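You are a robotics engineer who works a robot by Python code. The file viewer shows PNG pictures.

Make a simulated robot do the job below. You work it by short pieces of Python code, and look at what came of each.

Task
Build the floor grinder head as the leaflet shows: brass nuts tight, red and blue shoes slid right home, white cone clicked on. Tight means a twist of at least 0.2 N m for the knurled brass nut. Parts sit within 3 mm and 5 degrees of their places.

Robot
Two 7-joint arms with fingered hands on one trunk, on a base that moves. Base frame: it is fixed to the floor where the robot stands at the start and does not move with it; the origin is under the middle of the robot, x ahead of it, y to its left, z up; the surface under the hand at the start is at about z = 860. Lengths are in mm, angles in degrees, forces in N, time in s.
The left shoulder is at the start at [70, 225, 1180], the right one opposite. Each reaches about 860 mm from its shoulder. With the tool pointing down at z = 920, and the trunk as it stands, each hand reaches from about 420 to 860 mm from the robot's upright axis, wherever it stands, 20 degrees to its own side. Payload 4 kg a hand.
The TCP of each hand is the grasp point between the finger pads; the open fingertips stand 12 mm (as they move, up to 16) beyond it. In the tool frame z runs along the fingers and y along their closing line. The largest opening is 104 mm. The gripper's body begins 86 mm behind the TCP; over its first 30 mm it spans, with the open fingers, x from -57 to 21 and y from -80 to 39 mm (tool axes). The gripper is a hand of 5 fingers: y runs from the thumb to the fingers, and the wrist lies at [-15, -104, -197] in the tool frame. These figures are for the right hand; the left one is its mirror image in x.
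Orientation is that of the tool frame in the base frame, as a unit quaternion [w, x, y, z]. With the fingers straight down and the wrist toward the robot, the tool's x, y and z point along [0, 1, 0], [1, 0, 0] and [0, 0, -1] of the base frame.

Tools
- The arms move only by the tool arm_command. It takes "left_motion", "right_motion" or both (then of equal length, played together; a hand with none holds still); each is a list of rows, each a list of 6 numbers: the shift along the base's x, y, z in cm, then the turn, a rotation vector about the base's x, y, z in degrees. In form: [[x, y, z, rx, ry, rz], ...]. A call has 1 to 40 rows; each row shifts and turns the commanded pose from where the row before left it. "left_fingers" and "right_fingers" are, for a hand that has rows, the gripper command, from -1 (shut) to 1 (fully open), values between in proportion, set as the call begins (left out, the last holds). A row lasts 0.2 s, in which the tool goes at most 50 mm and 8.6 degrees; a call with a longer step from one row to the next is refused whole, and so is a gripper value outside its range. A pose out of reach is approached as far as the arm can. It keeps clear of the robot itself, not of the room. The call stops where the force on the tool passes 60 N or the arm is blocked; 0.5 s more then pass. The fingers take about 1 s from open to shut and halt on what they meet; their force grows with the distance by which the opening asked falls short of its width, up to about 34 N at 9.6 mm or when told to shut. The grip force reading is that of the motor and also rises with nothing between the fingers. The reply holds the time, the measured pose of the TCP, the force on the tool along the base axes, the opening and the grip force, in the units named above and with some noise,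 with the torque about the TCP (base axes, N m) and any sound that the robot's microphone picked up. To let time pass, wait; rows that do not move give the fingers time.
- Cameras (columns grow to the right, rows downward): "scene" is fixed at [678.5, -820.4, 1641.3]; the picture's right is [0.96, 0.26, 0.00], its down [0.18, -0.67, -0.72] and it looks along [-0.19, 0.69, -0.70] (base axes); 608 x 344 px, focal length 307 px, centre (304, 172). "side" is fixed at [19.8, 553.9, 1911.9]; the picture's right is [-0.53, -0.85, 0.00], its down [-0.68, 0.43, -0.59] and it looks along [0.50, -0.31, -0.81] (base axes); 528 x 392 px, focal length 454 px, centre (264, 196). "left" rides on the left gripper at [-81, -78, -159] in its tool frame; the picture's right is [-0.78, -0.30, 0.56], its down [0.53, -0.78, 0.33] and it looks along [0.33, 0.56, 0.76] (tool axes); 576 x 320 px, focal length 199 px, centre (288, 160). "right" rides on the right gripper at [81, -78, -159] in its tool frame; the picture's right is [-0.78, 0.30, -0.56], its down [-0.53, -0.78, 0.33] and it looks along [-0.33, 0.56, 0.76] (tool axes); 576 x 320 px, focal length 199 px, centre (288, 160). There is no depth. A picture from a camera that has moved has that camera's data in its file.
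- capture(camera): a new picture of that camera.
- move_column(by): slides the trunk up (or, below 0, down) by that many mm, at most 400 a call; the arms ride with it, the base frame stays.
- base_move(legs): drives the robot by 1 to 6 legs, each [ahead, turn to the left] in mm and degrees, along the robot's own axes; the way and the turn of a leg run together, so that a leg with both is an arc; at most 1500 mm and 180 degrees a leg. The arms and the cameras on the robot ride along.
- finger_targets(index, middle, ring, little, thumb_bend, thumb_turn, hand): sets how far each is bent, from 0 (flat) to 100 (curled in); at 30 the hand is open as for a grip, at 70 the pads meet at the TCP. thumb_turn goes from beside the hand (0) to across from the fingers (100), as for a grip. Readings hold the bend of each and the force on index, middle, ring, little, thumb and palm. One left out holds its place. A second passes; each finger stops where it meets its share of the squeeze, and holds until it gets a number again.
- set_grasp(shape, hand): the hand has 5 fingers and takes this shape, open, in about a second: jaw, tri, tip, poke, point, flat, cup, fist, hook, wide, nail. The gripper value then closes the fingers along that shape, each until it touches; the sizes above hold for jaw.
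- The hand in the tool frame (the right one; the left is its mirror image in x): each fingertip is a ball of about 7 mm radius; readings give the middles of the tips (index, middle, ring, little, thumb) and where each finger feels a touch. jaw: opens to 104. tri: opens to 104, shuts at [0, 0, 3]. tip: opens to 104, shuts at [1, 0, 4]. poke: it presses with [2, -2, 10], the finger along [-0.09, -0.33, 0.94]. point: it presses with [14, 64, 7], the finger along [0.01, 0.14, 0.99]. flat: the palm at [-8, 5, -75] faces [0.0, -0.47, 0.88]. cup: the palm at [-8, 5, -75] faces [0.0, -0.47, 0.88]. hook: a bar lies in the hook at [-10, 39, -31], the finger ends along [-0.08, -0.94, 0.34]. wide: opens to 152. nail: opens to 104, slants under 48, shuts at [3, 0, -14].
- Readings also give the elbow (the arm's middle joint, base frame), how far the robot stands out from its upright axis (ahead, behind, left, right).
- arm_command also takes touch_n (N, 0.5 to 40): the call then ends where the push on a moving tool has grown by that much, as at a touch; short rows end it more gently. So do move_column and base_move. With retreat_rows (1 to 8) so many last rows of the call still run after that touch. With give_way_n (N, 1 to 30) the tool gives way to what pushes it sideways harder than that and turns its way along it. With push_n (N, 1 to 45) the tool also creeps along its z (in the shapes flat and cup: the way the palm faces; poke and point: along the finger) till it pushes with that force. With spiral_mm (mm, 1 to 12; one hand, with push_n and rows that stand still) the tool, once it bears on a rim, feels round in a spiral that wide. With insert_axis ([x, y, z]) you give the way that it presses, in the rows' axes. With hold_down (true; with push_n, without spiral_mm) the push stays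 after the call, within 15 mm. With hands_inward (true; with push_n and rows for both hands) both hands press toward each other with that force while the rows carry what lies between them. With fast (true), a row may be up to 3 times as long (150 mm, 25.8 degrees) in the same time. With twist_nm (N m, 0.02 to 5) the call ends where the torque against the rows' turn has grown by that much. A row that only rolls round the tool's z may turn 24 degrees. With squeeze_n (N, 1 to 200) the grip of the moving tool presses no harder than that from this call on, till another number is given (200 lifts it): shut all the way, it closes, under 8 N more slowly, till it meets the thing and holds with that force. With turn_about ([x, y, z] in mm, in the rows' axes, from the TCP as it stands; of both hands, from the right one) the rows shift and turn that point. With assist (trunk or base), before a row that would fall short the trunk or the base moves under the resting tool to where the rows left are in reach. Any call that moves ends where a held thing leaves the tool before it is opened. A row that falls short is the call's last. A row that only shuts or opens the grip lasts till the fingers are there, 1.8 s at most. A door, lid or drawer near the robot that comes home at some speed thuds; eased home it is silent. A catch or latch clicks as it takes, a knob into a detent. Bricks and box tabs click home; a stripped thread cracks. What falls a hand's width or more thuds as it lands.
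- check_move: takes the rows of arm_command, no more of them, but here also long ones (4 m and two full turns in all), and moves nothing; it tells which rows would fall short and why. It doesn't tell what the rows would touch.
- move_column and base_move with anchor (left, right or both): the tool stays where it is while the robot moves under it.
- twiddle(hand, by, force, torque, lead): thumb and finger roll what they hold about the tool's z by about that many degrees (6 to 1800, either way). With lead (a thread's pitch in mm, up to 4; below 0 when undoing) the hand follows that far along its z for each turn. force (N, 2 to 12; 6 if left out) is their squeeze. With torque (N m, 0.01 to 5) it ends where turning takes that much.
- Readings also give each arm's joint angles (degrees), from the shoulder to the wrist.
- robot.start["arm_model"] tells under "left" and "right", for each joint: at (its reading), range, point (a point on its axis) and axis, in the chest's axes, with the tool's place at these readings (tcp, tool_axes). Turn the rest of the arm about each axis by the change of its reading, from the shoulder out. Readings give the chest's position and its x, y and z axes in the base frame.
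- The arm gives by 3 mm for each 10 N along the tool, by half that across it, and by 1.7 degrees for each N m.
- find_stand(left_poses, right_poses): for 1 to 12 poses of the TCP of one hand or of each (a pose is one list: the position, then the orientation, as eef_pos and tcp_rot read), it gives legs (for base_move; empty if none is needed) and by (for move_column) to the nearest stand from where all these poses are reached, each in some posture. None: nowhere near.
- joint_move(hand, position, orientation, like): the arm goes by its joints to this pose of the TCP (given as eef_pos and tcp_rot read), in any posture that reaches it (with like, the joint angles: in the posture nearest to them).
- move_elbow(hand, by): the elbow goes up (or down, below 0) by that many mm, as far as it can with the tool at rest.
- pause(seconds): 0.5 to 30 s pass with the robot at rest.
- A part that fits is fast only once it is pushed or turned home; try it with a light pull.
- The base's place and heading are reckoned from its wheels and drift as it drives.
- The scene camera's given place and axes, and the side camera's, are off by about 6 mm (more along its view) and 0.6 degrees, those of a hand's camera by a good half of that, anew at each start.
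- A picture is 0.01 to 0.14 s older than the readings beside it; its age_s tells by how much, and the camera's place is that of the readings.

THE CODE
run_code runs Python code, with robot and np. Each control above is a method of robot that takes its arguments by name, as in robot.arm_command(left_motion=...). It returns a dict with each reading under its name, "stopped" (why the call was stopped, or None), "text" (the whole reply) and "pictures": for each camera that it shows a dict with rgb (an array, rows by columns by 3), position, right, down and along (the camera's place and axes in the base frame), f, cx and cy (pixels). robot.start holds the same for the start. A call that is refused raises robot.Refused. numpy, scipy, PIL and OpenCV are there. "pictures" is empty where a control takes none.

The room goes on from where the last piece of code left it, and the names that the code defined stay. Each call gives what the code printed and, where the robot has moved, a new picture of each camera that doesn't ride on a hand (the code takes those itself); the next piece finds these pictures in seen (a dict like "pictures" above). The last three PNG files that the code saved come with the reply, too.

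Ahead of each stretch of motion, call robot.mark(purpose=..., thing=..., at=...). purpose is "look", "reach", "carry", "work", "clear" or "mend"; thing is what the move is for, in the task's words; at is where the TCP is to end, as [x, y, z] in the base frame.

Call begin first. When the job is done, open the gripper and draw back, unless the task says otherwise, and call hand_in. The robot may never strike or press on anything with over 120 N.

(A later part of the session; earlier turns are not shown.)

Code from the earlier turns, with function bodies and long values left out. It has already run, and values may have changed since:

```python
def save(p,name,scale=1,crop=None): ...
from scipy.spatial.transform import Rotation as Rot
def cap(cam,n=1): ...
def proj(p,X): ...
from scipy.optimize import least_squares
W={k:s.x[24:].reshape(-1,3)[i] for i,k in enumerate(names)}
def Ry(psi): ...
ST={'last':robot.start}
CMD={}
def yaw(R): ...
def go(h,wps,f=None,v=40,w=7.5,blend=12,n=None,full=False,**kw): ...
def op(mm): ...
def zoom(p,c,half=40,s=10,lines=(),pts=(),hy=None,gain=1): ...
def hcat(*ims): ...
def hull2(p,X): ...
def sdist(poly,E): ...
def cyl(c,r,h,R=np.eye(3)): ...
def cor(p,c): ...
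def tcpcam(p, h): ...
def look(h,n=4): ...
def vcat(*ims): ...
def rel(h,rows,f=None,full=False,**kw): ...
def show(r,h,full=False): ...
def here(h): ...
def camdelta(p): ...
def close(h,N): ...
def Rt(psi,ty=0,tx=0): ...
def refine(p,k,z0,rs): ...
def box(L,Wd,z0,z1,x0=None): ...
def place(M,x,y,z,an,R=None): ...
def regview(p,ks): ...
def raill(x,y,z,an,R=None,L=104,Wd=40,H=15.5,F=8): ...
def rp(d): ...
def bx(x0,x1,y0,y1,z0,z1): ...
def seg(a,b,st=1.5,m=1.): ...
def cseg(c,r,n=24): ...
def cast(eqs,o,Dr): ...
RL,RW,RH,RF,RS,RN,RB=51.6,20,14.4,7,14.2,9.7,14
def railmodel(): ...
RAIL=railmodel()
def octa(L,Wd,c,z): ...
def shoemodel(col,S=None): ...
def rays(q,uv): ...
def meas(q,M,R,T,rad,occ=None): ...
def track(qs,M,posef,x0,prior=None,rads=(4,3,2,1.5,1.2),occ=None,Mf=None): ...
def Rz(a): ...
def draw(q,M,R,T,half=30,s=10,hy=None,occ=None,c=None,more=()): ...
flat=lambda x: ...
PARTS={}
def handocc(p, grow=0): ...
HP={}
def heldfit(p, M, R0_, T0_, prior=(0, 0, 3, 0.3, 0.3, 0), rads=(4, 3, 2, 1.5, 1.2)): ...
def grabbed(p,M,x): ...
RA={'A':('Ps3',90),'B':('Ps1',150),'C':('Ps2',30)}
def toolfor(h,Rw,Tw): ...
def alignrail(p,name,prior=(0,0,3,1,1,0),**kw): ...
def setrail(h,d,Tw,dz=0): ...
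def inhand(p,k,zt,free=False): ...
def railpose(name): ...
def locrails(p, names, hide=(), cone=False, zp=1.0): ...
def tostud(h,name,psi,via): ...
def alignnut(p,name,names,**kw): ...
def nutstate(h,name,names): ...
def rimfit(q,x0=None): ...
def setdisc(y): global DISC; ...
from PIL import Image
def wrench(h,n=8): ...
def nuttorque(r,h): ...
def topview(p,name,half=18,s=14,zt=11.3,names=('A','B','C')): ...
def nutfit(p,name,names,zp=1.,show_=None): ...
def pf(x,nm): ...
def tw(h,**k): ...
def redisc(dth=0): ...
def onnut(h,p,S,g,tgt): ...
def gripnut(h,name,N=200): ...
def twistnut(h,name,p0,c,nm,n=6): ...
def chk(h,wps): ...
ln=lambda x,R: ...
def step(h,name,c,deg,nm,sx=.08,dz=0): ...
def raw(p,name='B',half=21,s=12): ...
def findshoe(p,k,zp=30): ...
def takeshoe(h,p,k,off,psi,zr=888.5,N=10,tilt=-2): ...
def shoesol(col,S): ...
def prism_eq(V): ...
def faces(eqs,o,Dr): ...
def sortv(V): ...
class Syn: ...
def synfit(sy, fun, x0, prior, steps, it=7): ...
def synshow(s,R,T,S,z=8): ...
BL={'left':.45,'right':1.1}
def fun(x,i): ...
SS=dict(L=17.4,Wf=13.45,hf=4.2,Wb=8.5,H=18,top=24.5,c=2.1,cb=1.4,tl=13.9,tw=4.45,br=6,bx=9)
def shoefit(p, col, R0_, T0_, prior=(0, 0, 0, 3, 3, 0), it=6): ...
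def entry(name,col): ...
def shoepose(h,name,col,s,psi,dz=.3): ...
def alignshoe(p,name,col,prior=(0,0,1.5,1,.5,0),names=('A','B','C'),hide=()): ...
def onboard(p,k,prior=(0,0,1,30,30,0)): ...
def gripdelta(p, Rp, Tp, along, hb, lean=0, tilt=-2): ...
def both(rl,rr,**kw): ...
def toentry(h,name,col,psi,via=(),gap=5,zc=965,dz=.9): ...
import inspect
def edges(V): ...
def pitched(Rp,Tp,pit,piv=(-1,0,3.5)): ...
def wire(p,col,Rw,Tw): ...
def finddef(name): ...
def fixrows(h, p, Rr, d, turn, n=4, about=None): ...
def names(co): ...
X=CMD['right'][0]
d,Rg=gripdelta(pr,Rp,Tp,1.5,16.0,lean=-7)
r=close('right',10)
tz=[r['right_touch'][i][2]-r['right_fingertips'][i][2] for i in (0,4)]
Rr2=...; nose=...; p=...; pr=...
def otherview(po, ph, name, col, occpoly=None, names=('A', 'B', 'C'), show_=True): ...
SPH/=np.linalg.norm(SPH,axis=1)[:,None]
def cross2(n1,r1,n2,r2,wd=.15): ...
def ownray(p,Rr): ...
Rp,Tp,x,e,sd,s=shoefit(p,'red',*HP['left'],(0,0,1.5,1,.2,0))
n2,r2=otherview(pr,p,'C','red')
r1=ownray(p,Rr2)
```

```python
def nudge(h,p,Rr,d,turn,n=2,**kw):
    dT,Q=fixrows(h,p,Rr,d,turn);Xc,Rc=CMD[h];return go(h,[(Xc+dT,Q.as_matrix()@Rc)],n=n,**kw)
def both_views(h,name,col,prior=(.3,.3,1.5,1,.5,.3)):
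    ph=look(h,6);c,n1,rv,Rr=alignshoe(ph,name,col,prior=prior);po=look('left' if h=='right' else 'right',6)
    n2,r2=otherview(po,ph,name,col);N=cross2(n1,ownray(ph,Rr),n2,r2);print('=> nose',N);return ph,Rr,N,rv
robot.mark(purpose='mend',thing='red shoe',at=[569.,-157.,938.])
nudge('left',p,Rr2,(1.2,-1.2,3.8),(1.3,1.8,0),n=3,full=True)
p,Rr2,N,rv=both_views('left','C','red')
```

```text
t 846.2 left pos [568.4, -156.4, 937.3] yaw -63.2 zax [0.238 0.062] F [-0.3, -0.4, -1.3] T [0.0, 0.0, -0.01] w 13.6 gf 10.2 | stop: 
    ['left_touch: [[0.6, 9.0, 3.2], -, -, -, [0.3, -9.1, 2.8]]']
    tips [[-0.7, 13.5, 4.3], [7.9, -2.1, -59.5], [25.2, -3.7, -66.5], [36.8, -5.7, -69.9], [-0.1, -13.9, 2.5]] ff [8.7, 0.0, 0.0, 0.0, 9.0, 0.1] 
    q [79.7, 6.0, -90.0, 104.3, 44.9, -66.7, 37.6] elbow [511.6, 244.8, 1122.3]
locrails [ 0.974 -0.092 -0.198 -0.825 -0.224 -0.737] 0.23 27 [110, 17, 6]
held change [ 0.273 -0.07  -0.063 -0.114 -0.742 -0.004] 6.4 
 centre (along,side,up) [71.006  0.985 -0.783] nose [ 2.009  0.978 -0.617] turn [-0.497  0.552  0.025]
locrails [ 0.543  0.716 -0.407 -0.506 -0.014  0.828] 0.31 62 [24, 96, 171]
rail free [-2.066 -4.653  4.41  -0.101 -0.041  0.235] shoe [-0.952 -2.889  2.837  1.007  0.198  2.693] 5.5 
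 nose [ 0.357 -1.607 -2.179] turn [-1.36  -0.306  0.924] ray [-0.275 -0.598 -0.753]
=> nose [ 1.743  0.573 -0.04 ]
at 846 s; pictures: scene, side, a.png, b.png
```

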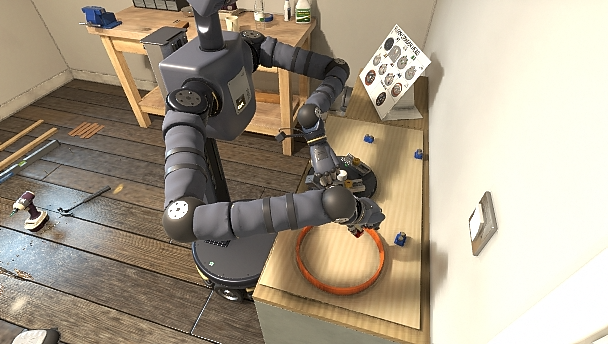

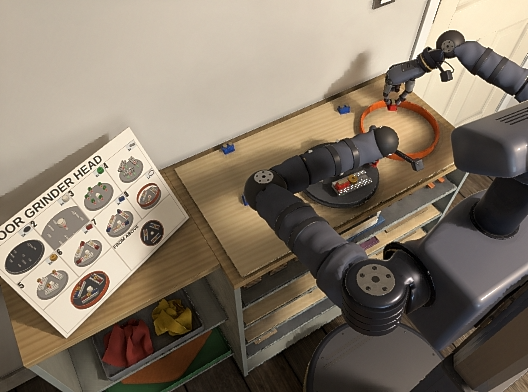

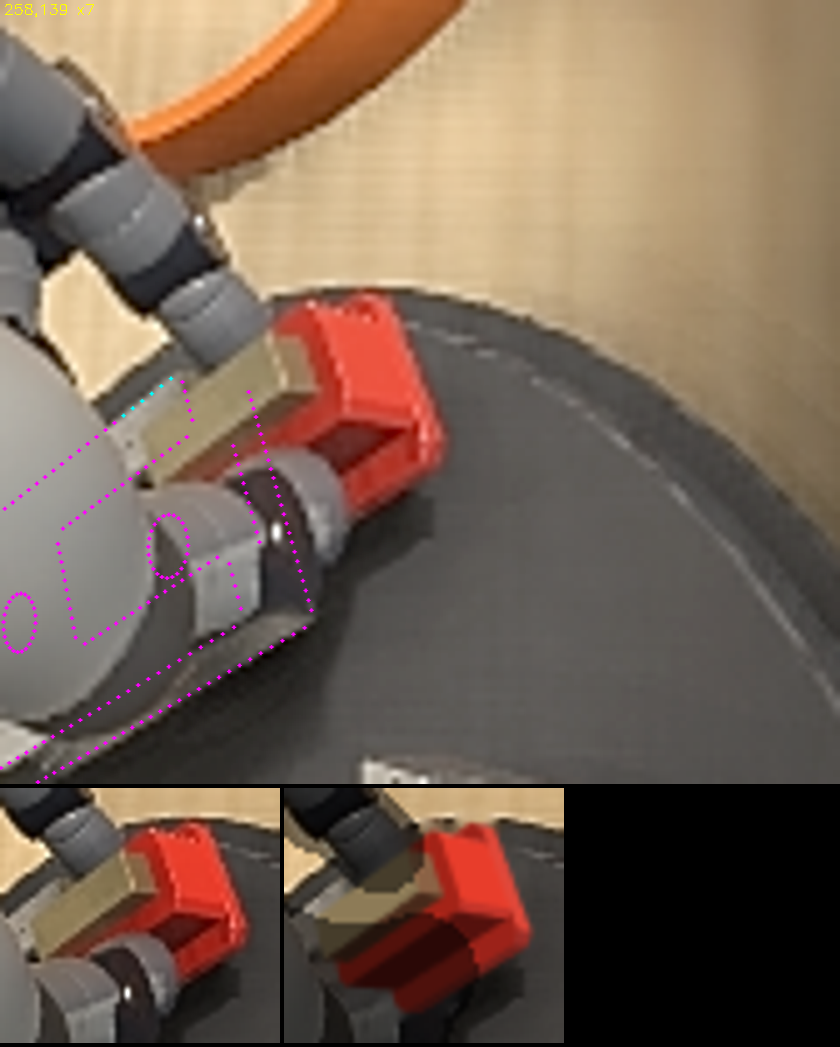

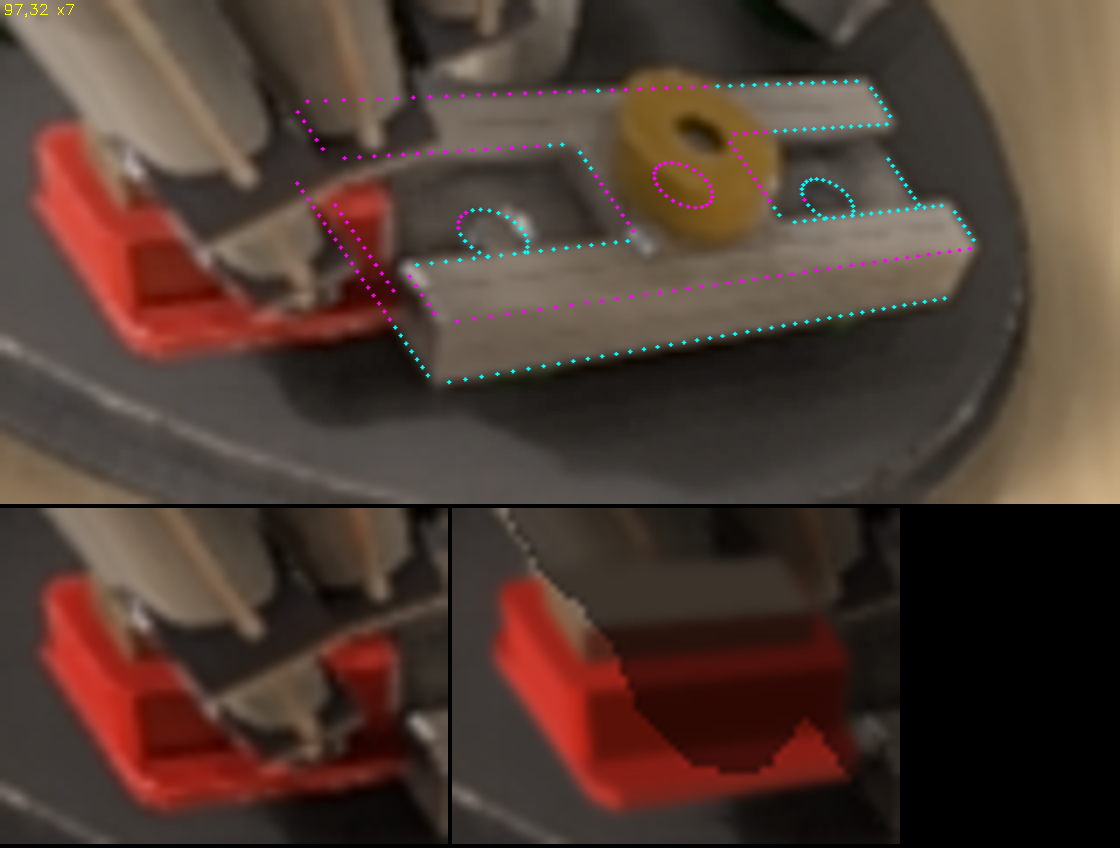

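```python
u=Rr2[:,0].copy();u[2]=0;u/=np.linalg.norm(u);sv=np.cross([0,0,1],u)
robot.mark(purpose='work',thing='red shoe',at=[float(v) for v in here('left')-u*39])
r=rel('left',[list(-u*.3-sv*.4+[0,0,.9])]+[list(-u*1.2)]*4+[list(-u*2)]*3,touch_n=3,full=True)
p,Rr2,N,rv=both_views('left','C','red',prior=(0,.3,1.5,1,.1,.3))
```

```text
t 847.6 left pos [570.0, -154.7, 939.5] yaw -63.2 zax [0.238 0.062] F [0.2, 0.2, 0.1] T [0.01, 0.0, 0.03] w 2.4 gf 0.0 | stop: stopped in row 5 (left hand): the held thing left the tool; the commanded pose is now the measured one
    tips [[-1.6, 8.0, 3.5], [7.8, -4.1, -47.4], [25.1, -7.7, -54.7], [35.6, -8.7, -62.2], [-0.6, -7.8, 3.4]] ff [0.0, 0.0, 0.0, 0.0, 0.0, 0.0] 
    q [79.9, 6.3, -89.7, 104.4, 45.3, -66.6, 37.1] elbow [513.0, 241.9, 1121.9]
locrails [-0.882 -0.139  0.292  0.039  0.029 -0.2  ] 0.3 28 [120, 16, 6]
held change [-1.392 -0.072 -0.906  1.162  4.539  1.245] 7.7 
 centre (along,side,up) [70.686 -1.135  1.618] nose [ 1.753 -1.375  0.13 ] turn [-1.032 -4.908  0.745]
locrails [-0.448  0.771  0.147 -0.633 -0.001  0.947] 0.32 64 [26, 99, 169]
rail free [-1.633 -3.748  3.614 -0.047  0.018  0.196] shoe [  2.173   0.916  -0.59    2.369 -11.108   1.368] 4.7 
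 nose [-2.544 -6.249  0.928] turn [-2.699 11.069 -0.509] ray [-0.286 -0.605 -0.743]
=> nose [ 0.753 -2.89   2.783]
at 848 s; pictures: scene, side, a.png, b.png
```

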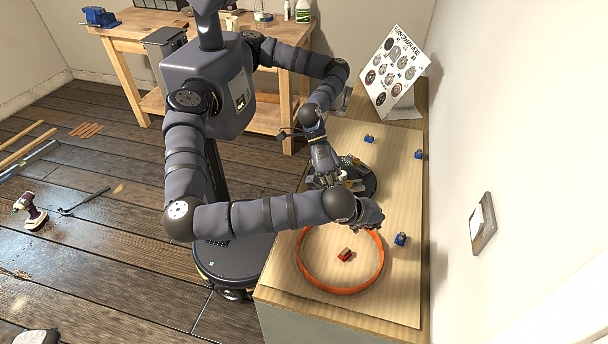

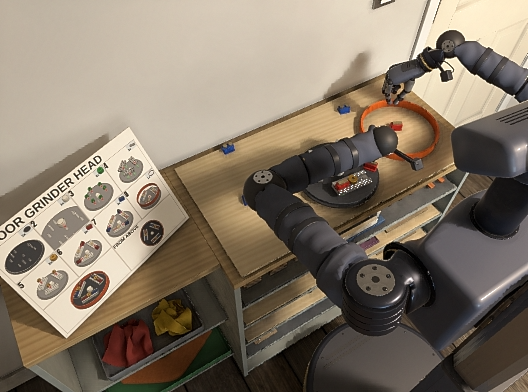

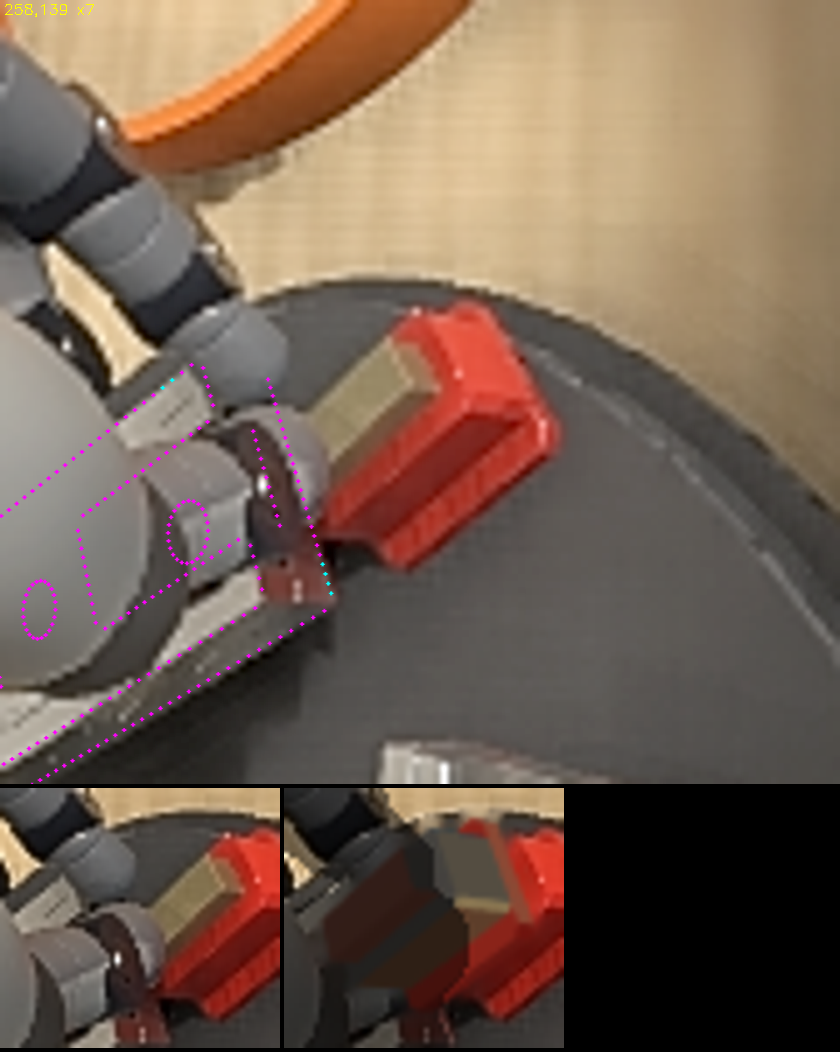

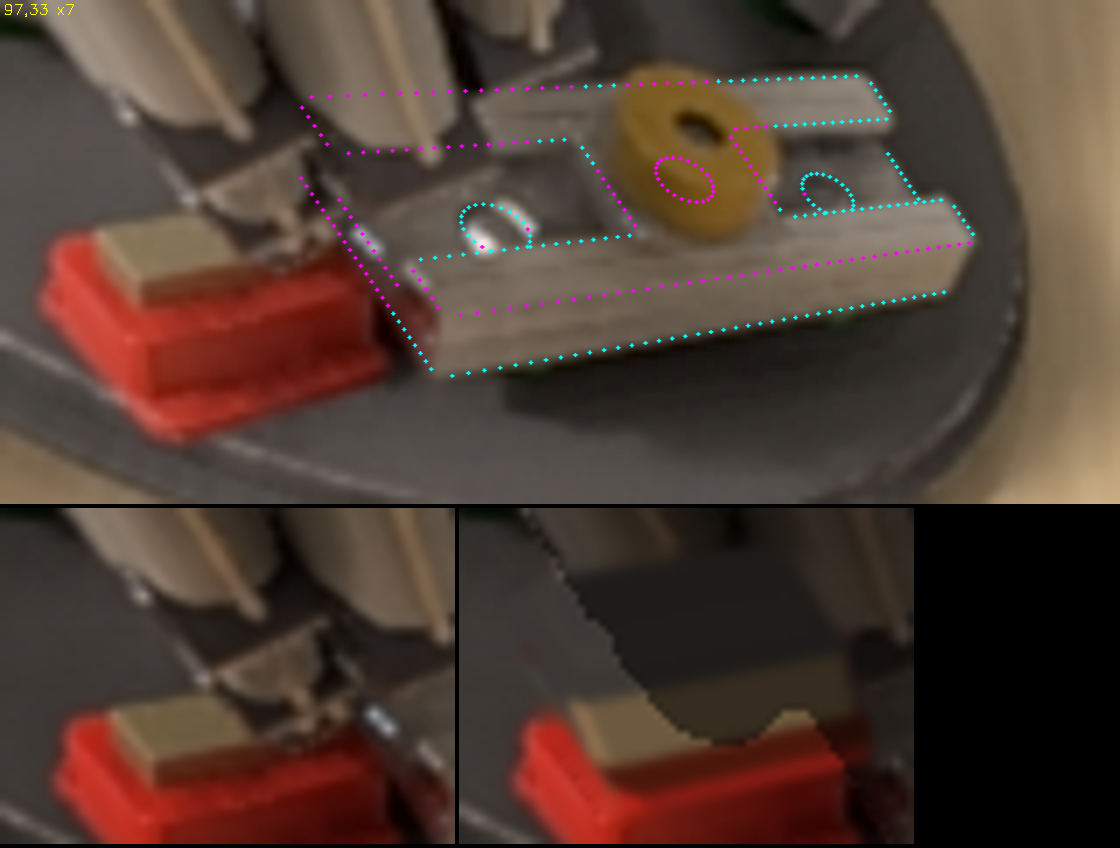

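```python
print(r['text'])
pr=look('right',8)
save(vcat(np.array(Image.fromarray(pr['rgb']).resize((1152,640))),np.array(Image.fromarray(p['rgb']).resize((1152,640)))),'a.png')
sc=cap('scene',6);sd_=cap('side',6)
save(hcat(zoom(sc,(344,255),20,16),zoom(sd_,(397,127),20,16)),'b.png')
```

```text
t: 847.6
left_eef_pos: [570.0, -154.7, 939.5]
left_tcp_rot: [-0.002, 0.964, 0.233, 0.124]
left_force: [0.2, 0.2, 0.1]
left_torque: [0.01, 0.0, 0.03]
left_gripper_width: 2.4
left_finger_force: 0.0
left_shape: tip
left_bend: [69.0, 93.0, 95.0, 96.0, 71.0, 100.0]
left_finger forces: [0.0, 0.0, 0.0, 0.0, 0.0, 0.0]
left_fingertips: [[-1.6, 8.0, 3.5], [7.8, -4.1, -47.4], [25.1, -7.7, -54.7], [35.6, -8.7, -62.2], [-0.6, -7.8, 3.4]]
left_joint angles: [79.9, 6.3, -89.7, 104.4, 45.3, -66.6, 37.1]
left_elbow: [513.0, 241.9, 1121.9]
right_eef_pos: [689.8, -321.0, 977.2]
right_tcp_rot: [0.004, 0.301, 0.953, 0.014]
right_force: [0.7, 0.5, 0.2]
right_torque: [-0.02, -0.02, -0.01]
right_gripper_width: 0.1
right_finger_force: 1.7
right_shape: tip
right_bend: [69.0, 93.0, 95.0, 96.0, 70.0, 100.0]
right_finger forces: [0.0, 0.0, 0.0, 0.1, 0.0, 0.1]
right_fingertips: [[0.1, 7.0, 3.9], [-9.4, -3.1, -48.1], [-24.5, -7.2, -55.5], [-35.9, -7.4, -61.3], [-0.4, -8.8, 3.4]]
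right_joint angles: [69.3, 63.3, -62.8, 86.9, 102.8, -66.2, -37.2]
right_elbow: [345.0, -510.9, 1132.0]
left joints allow a turn about the tool's z of: [120.0, -90.0]
trunk travel left (down, up): [-676.0, 264.0]
robot x, y, heading: [115.5, 4.1, 0.0]
stands out: [635.0, 270.0, 308.0, 582.0]
chest position: [116.7, 0.2, 1180.8]
chest axes: [[1.0, 0.0011, -0.0001], [-0.0011, 1.0, 0.0002], [0.0001, -0.0002, 1.0]]
stopped in row 5 (left hand): the held thing left the tool; the commanded pose is now the measured one
at 848 s; pictures: a.png, b.png
```

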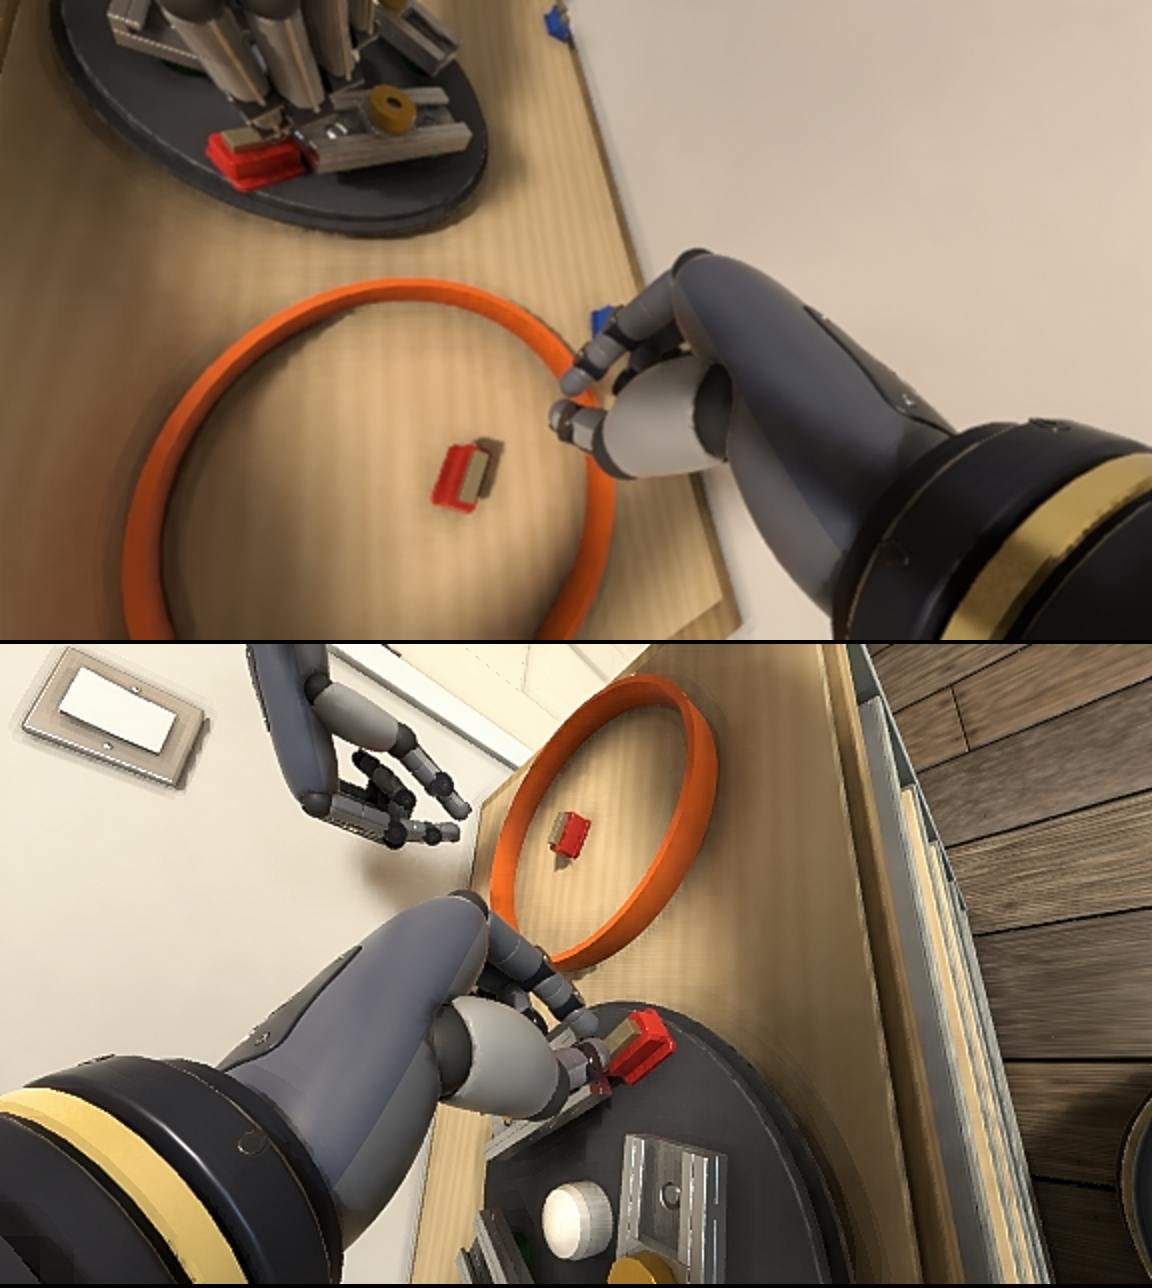

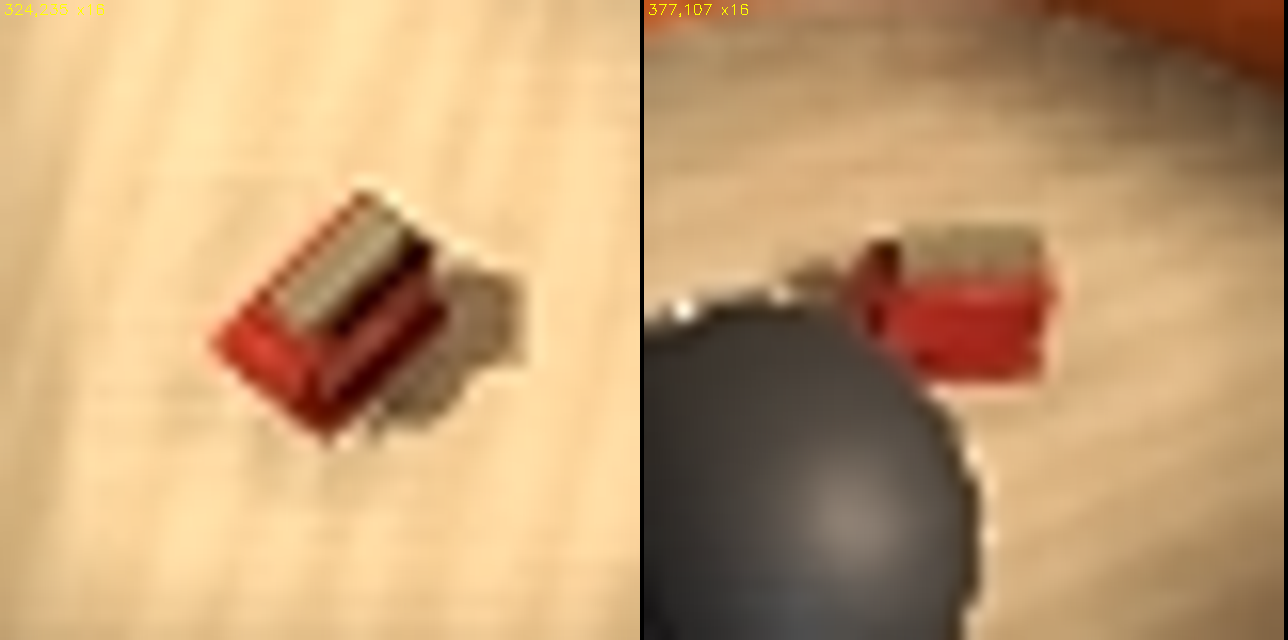

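```python
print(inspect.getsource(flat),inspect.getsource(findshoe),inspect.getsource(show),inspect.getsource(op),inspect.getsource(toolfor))
def flatfit(pic,col,x0,z,occ=None,it=10,zp=1.):
    q=cor(pic,pic['h']);fun=lambda x,i=0:(Rz(x[2]),np.array([x[0],x[1],z+x[3]]),SS)
    x=np.r_[x0,0.]
    for k in range(2):
        s=Syn(q,col,*fun(x),occ,BL[pic['h']]);x,e,sd=synfit([s],fun,x,(0,0,0,zp*5),[.3,.3,.8,.3],it)
    return x,e,s,fun
def redblob(pic,c,z,half=25):
    q=cor(pic,pic['h']);uv=proj(q,[*c,z])[0].astype(int);im=q['rgb'].astype(float)
    m=(im[...,0]>2.2*im[...,1])&(im[...,0]>50)&(im[...,1]<60);mm=np.zeros_like(m);mm[max(uv[1]-half,0):uv[1]+half,max(uv[0]-half,0):uv[0]+half]=1;yy,xx=np.where(m&mm)
    D=rays(q,np.array([[xx.mean()+.5,yy.mean()+.5]]))[0];return q['position']+D*(z-q['position'][2])/D[2]
c2=redblob(p,(566,-162),902);c3=redblob(pr,(670,-335),878);print(c2,c3,redblob(pr,(566,-162),902),redblob(p,(670,-335),878))
ims=[]
for pic,c0,a0,z,oc in((p,c2,15,894.5,lambda uv:handocc(p)(uv,True)),(pr,c2,15,894.5,None),(pr,c3,55,870,None),(p,c3,55,870,None)):
    best=min((flatfit(pic,'red',[c0[0],c0[1],a0+da],z,oc) for da in(-15,0,15)),key=lambda t:t[1]);x,e,s,fun=best;print(x,e);ims.append(synshow(s,*fun(x),6))
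save(vcat(*ims),'a.png')
```

```text
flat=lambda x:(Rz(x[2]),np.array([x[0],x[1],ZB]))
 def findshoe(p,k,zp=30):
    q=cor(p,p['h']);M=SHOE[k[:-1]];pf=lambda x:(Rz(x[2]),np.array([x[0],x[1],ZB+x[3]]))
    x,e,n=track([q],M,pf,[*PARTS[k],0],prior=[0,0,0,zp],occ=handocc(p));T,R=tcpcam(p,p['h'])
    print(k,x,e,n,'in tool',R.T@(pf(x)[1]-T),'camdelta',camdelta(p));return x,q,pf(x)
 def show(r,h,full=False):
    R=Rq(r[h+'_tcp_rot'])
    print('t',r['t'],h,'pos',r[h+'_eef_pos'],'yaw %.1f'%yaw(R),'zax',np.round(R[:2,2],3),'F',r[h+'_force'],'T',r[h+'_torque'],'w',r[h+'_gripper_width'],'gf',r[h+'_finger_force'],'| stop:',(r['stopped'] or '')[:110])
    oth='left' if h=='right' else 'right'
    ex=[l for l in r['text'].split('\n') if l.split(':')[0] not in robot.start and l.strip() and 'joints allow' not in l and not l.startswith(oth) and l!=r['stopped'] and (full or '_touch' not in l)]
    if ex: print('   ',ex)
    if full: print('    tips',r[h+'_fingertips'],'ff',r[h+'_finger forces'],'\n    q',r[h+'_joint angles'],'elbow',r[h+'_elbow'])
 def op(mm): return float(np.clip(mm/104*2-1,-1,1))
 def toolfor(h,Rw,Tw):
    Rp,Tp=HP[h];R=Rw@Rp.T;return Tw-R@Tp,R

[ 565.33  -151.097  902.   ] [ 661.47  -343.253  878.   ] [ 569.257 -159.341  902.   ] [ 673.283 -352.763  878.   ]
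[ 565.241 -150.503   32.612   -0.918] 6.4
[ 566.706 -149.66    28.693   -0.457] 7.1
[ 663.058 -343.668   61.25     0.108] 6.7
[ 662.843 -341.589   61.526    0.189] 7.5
at 848 s; pictures: a.png
```

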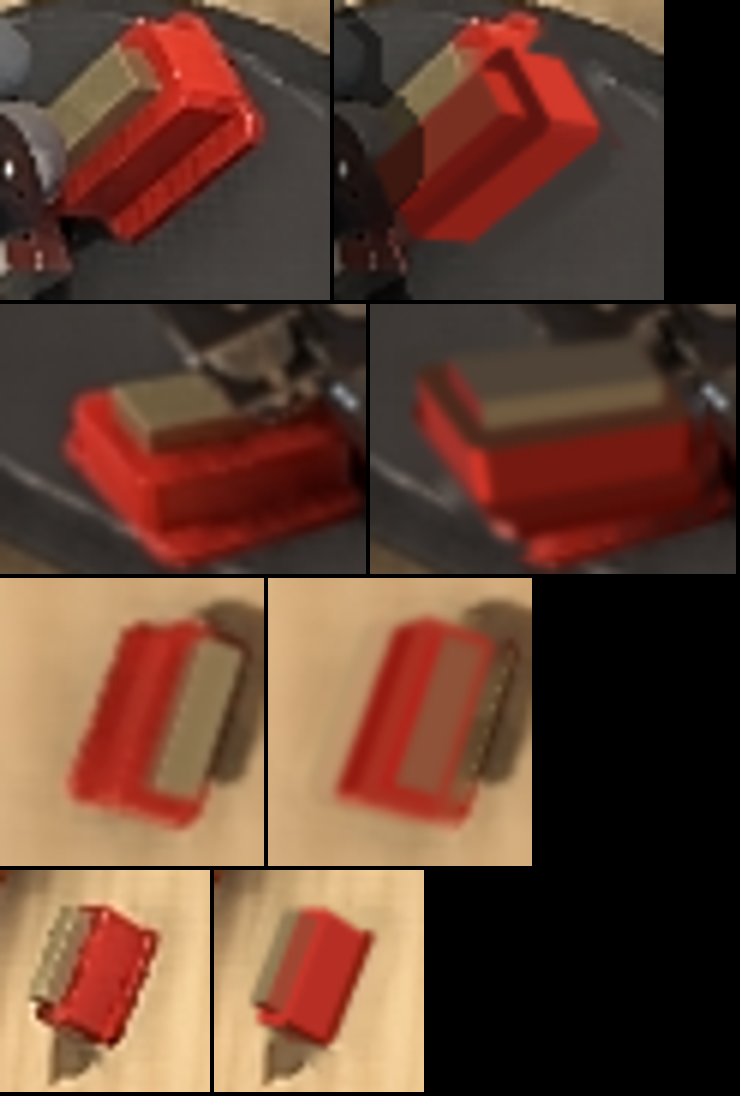

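```python
ims=[];res=[]
for pic,c0,a0,z,oc in((p,(567,-156),36,894.5,lambda uv:handocc(p)(uv,True)),(pr,(567,-156),36,894.5,None),(pr,(668,-347),61,870,None),(p,(668,-347),61,870,None)):
    best=min((flatfit(pic,'red',[c0[0]+dx,c0[1]+dy,a0],z,oc,it=7) for dx,dy in((0,0),(2.5,0),(-2.5,0),(0,2.5),(0,-2.5))),key=lambda t:t[1]);x,e,s,fun=best;print(x,e);ims.append(synshow(s,*fun(x),6));res.append(x)
save(vcat(*ims),'a.png')
```

```text
[ 569.206 -154.621   32.978    1.295] 6.2
[ 570.244 -154.895   34.365    0.576] 6.8
[ 668.44  -345.261   61.026   -0.342] 4.6
[ 668.951 -346.487   62.076   -0.989] 7.0
at 848 s; pictures: a.png
```

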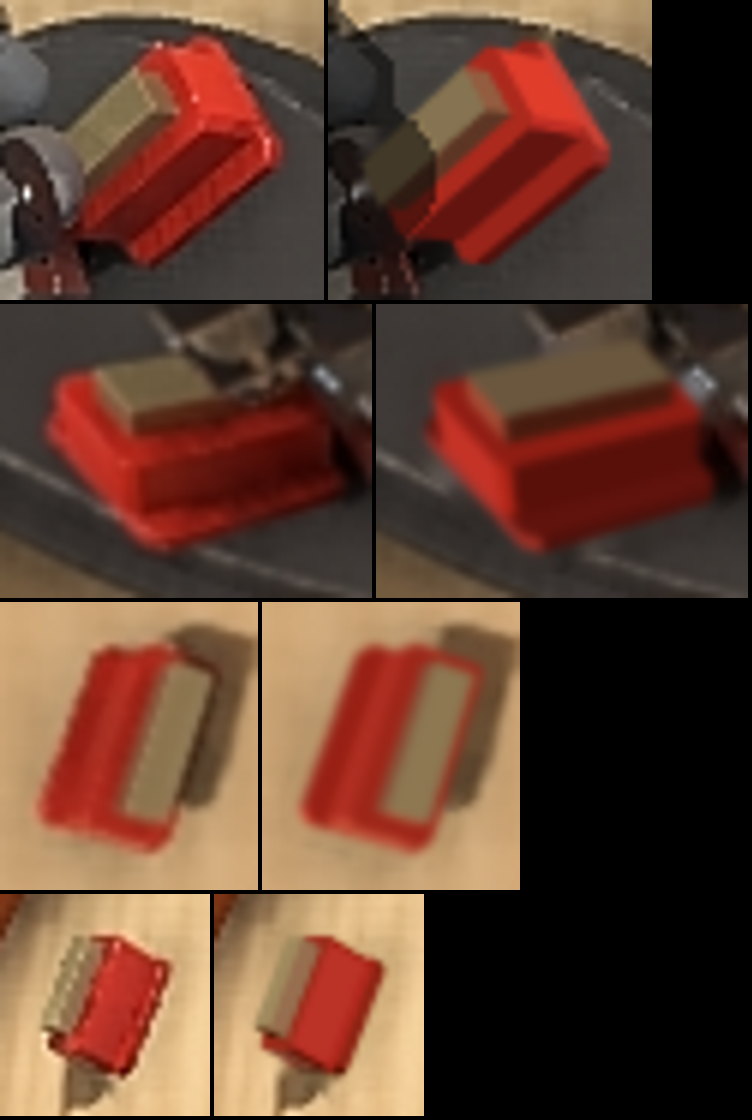

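```python
PARTS['red2']=np.array([569.7,-154.8,33.5]);PARTS['red3']=np.array([668.6,-345.6,61.3])
psi=33.5-90;Rg=Rt(psi,0,-2);Gp=np.array([569.7,-154.8,894.5+16.2])-3*Ry(psi)[:,0]-Rg@[0,-1.2,3.5];print(Gp)
robot.mark(purpose='mend',thing='red shoe',at=[float(v) for v in Gp])
go('left',[((Gp[0],Gp[1],950),Rg)])
r=robot.set_grasp(shape='tri',hand='left');ST['last']=r;show(r,'left',True)
r=go('left',[((Gp[0],Gp[1],944),Rg)],f=op(33),n=5,full=True)
p=look('left',6);save(zoom(p,(310,195),70,7,hy=55),'a.png')
```

```text
[ 567.793 -157.354  914.24 ]
t 848.9 left pos [568.4, -157.7, 950.4] yaw -56.5 zax [ 0.022 -0.025] F [-0.5, -0.1, 0.3] T [-0.01, 0.01, 0.0] w 0.2 gf 10.3 | stop: 
t 849.8 left pos [568.4, -157.7, 950.5] yaw -56.5 zax [ 0.023 -0.022] F [-0.1, 0.9, -0.7] T [0.0, 0.02, -0.01] w 92.0 gf 0.1 | stop: 
    tips [[-6.9, 52.9, 3.9], [9.5, 50.6, 4.2], [24.4, -7.1, -57.5], [35.7, -7.7, -62.9], [0.0, -56.5, 2.2]] ff [0.0, 0.1, 0.0, 0.0, 0.1, 0.1] 
    q [77.6, 7.9, -83.8, 101.2, 55.0, -65.4, 39.2] elbow [507.8, 252.6, 1113.1]
t 852.6 left pos [567.3, -157.4, 943.4] yaw -56.5 zax [ 0.023 -0.022] F [-0.8, 0.9, 0.3] T [-0.03, -0.01, -0.02] w 31.4 gf 0.0 | stop: 
    tips [[-9.4, 22.6, 4.1], [7.7, 22.3, 3.7], [24.8, -6.9, -54.9], [36.7, -7.5, -60.6], [0.0, -24.3, 3.0]] ff [0.0, 0.0, 0.0, 0.0, 0.0, 0.0] 
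    q [76.9, 8.0, -84.3, 101.1, 54.2, -64.9, 39.2] elbow [506.2, 250.0, 1108.1]
at 853 s; pictures: scene, side, a.png
```

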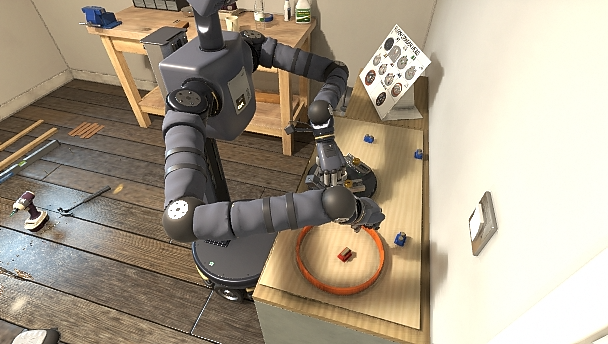

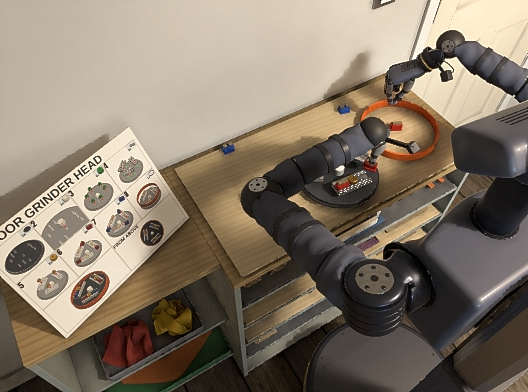

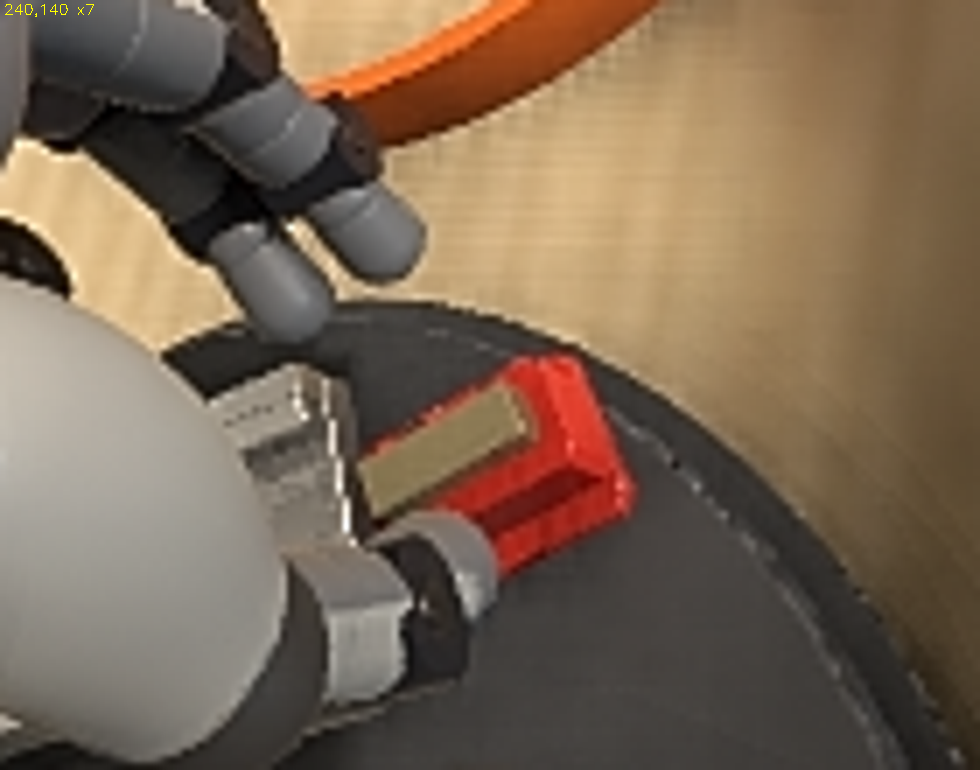

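```python
def onsurf(p,k,z,prior=(0,0,1,30,30,0),starts=((0,0),(2,0),(-2,0),(0,2),(0,-2))):
    h=p['h'];T,R=tcpcam(p,h);T=T+[0,0,camdelta(p)[2]/2];out=[]
    for dx,dy in starts:
        Rw=Rz(PARTS[k][2]);Tw=np.array([PARTS[k][0]+dx,PARTS[k][1]+dy,z]);out.append(shoefit(p,k[:-1],R.T@Rw,R.T@(Tw-T),prior,8))
    Rp,Tp,x,e,sd,s=min(out,key=lambda t:t[3]);Tw=T+R@Tp;Rw=R@Rp;PARTS[k]=np.r_[Tw[:2],np.degrees(np.arctan2(Rw[1,0],Rw[0,0]))]
    print(k,'in tool',Tp,'world',PARTS[k],round(Tw[2],2),x,e,sd[:3],'camdelta',camdelta(p));return Rp,Tp,s
Rp,Tp,s=onsurf(p,'red2',894.5);d,Rg=gripdelta(p,Rp,Tp,1.5,16.4);print(d,yaw(Rg))
X=here('left')
go('left',[(X+d*[1,1,.3],Rg),(X+d+[0,0,1.5],Rg)],touch_n=5,blend=4,n=5,full=True)
p=look('left',6);Rp,Tp,s=onsurf(p,'red2',894.5,starts=((0,0),));d,Rg=gripdelta(p,Rp,Tp,1.5,16.4);print(d,yaw(Rg))
pr=look('right',6)
save(vcat(hcat(synshow(s,Rp,Tp,SS,6),zoom(p,(305,195),50,6,hy=40)),zoom(pr,here('left')-[0,0,10],48,10,hy=30)),'a.png')
```

```text
red2 in tool [ 2.61  -2.263 47.042] world [ 568.453 -155.365   32.397] 896.01 [-1.353  0.215  1.507  0.011  0.017 -1.105] 6.3 [0.149 0.162 0.321] camdelta [0.741 0.2   0.631]
[  1.205   0.522 -27.137] -57.603483392767195
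t 854.3 left pos [569.7, -156.6, 918.6] yaw -57.5 zax [ 0.022 -0.025] F [0.2, -0.2, -0.1] T [-0.03, 0.02, 0.03] w 31.4 gf 0.0 | stop: 
    tips [[-9.4, 22.6, 4.1], [7.7, 22.3, 3.7], [24.8, -6.9, -54.9], [36.7, -7.5, -60.6], [0.0, -24.3, 3.0]] ff [0.0, 0.0, 0.1, 0.1, 0.0, 0.0] 
    q [74.4, 8.5, -85.8, 100.0, 52.3, -62.3, 37.6] elbow [503.8, 255.5, 1092.3]
red2 in tool [-0.379 -0.856 22.737] world [ 569.584 -156.401   31.264] 895.51 [ 0.4   -1.483  1.005  0.003  0.025 -1.129] 6.7 [0.149 0.164 0.289] camdelta [-0.195 -0.284  0.68 ]
[-1.033 -1.785 -2.813] -58.73621393111872
at 854 s; pictures: scene, side, a.png
```

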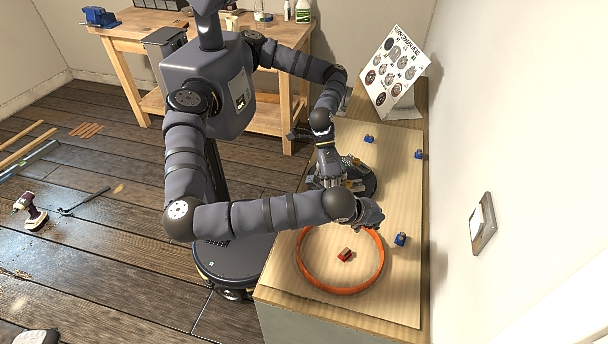

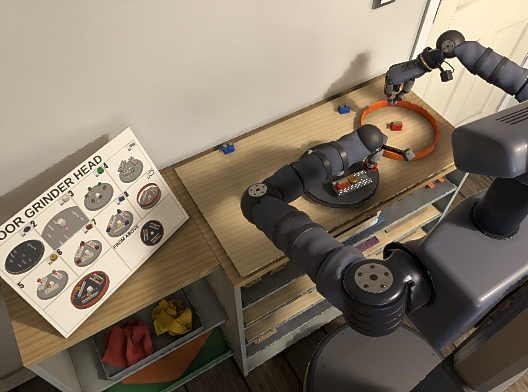

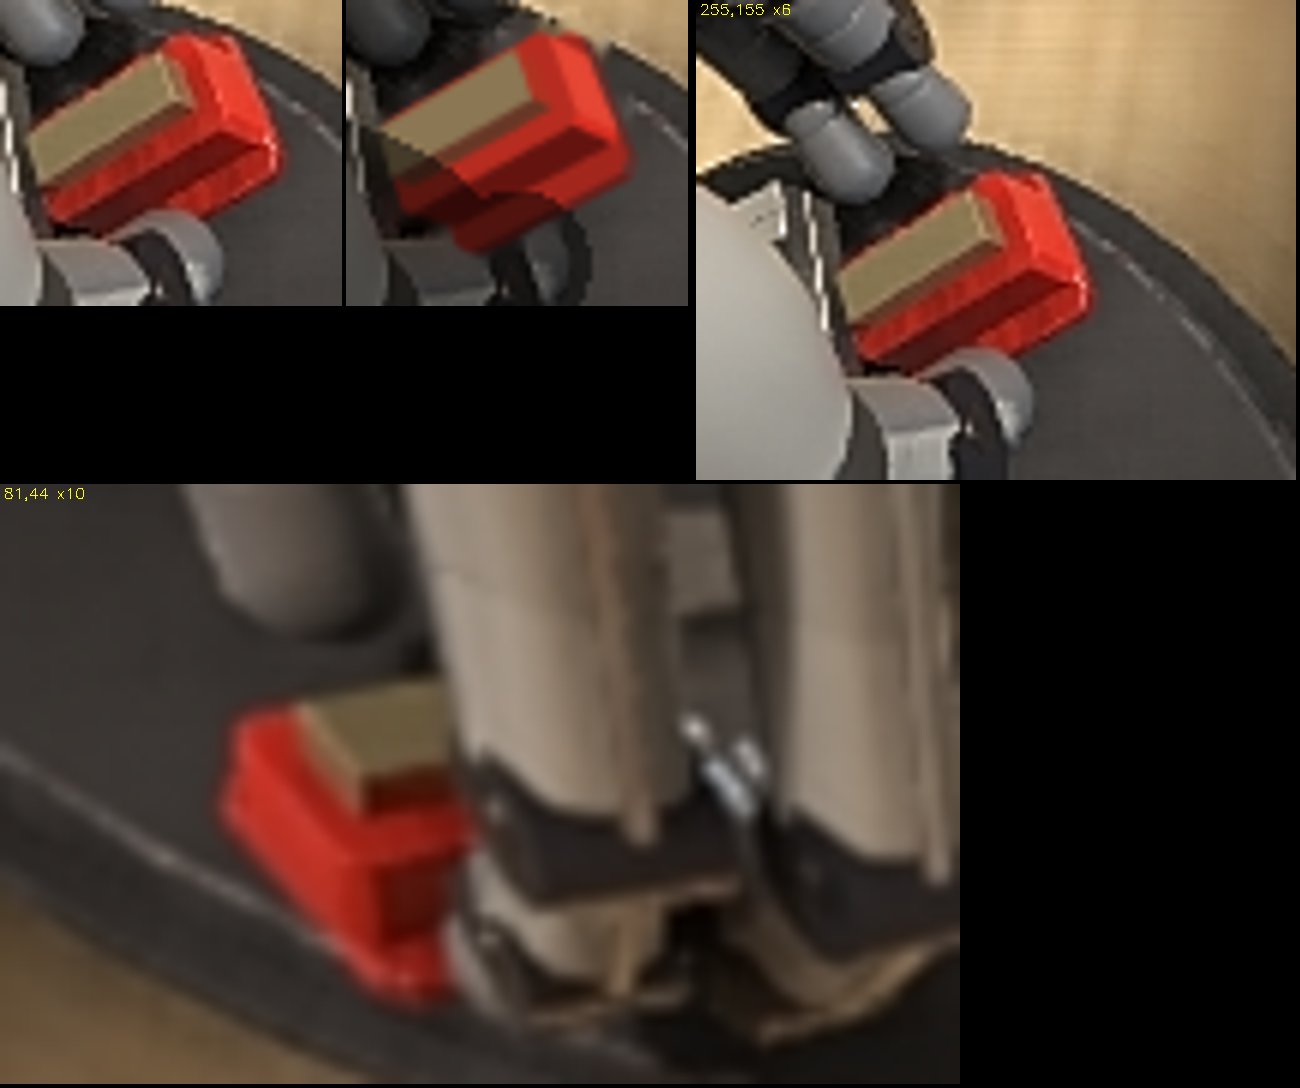

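```python
X=here('left');go('left',[(X+[d[0]*.8,d[1]*.8,-3.5],Rt(-58.2,0,-2))],n=2)
r=close('left',12)
p=look('left',6);Rp,Tp,s=onsurf(p,'red2',894.5,prior=(0,0,1,5,5,0),starts=((0,0),));HP['left']=(Rp,Tp)
save(hcat(synshow(s,Rp,Tp,SS,6),zoom(p,(305,195),50,6,hy=40)),'a.png')
```

```text
t 855.0 left pos [569.4, -158.2, 914.4] yaw -58.0 zax [ 0.02  -0.026] F [-0.4, -0.4, -0.3] T [-0.05, 0.0, -0.02] w 31.4 gf 0.1 | stop: 
t 856.3 left pos [569.4, -158.1, 914.8] yaw -58.0 zax [ 0.02  -0.027] F [0.0, -0.6, -0.3] T [-0.04, -0.03, 0.03] w 11.8 gf 12.5 | stop: 
    ['left_mean force: [-0.03, -0.15, 0.43]', 'left_touch: [[-8.9, 5.6, 4.2], [7.8, 5.6, 4.4], -, -, [0.5, -11.7, 3.6]]']
    tips [[-9.6, 10.9, 5.1], [8.5, 10.9, 3.8], [25.1, -6.7, -56.1], [35.8, -8.0, -62.2], [-0.4, -17.5, 2.5]] ff [2.9, 2.1, 0.0, 0.0, 5.1, 0.1] 
    q [74.1, 8.2, -86.1, 99.4, 52.3, -61.8, 36.9] elbow [501.2, 253.4, 1089.9]
red2 in tool [ 0.716 -2.405 19.261] world [ 568.31  -155.561   32.759] 895.29 [-0.655  1.38   0.785 -0.025  0.417  1.497] 7.2 [0.198 0.315 0.473] camdelta [ 0.819 -0.623  0.376]
at 856 s; pictures: scene, side, a.png
```

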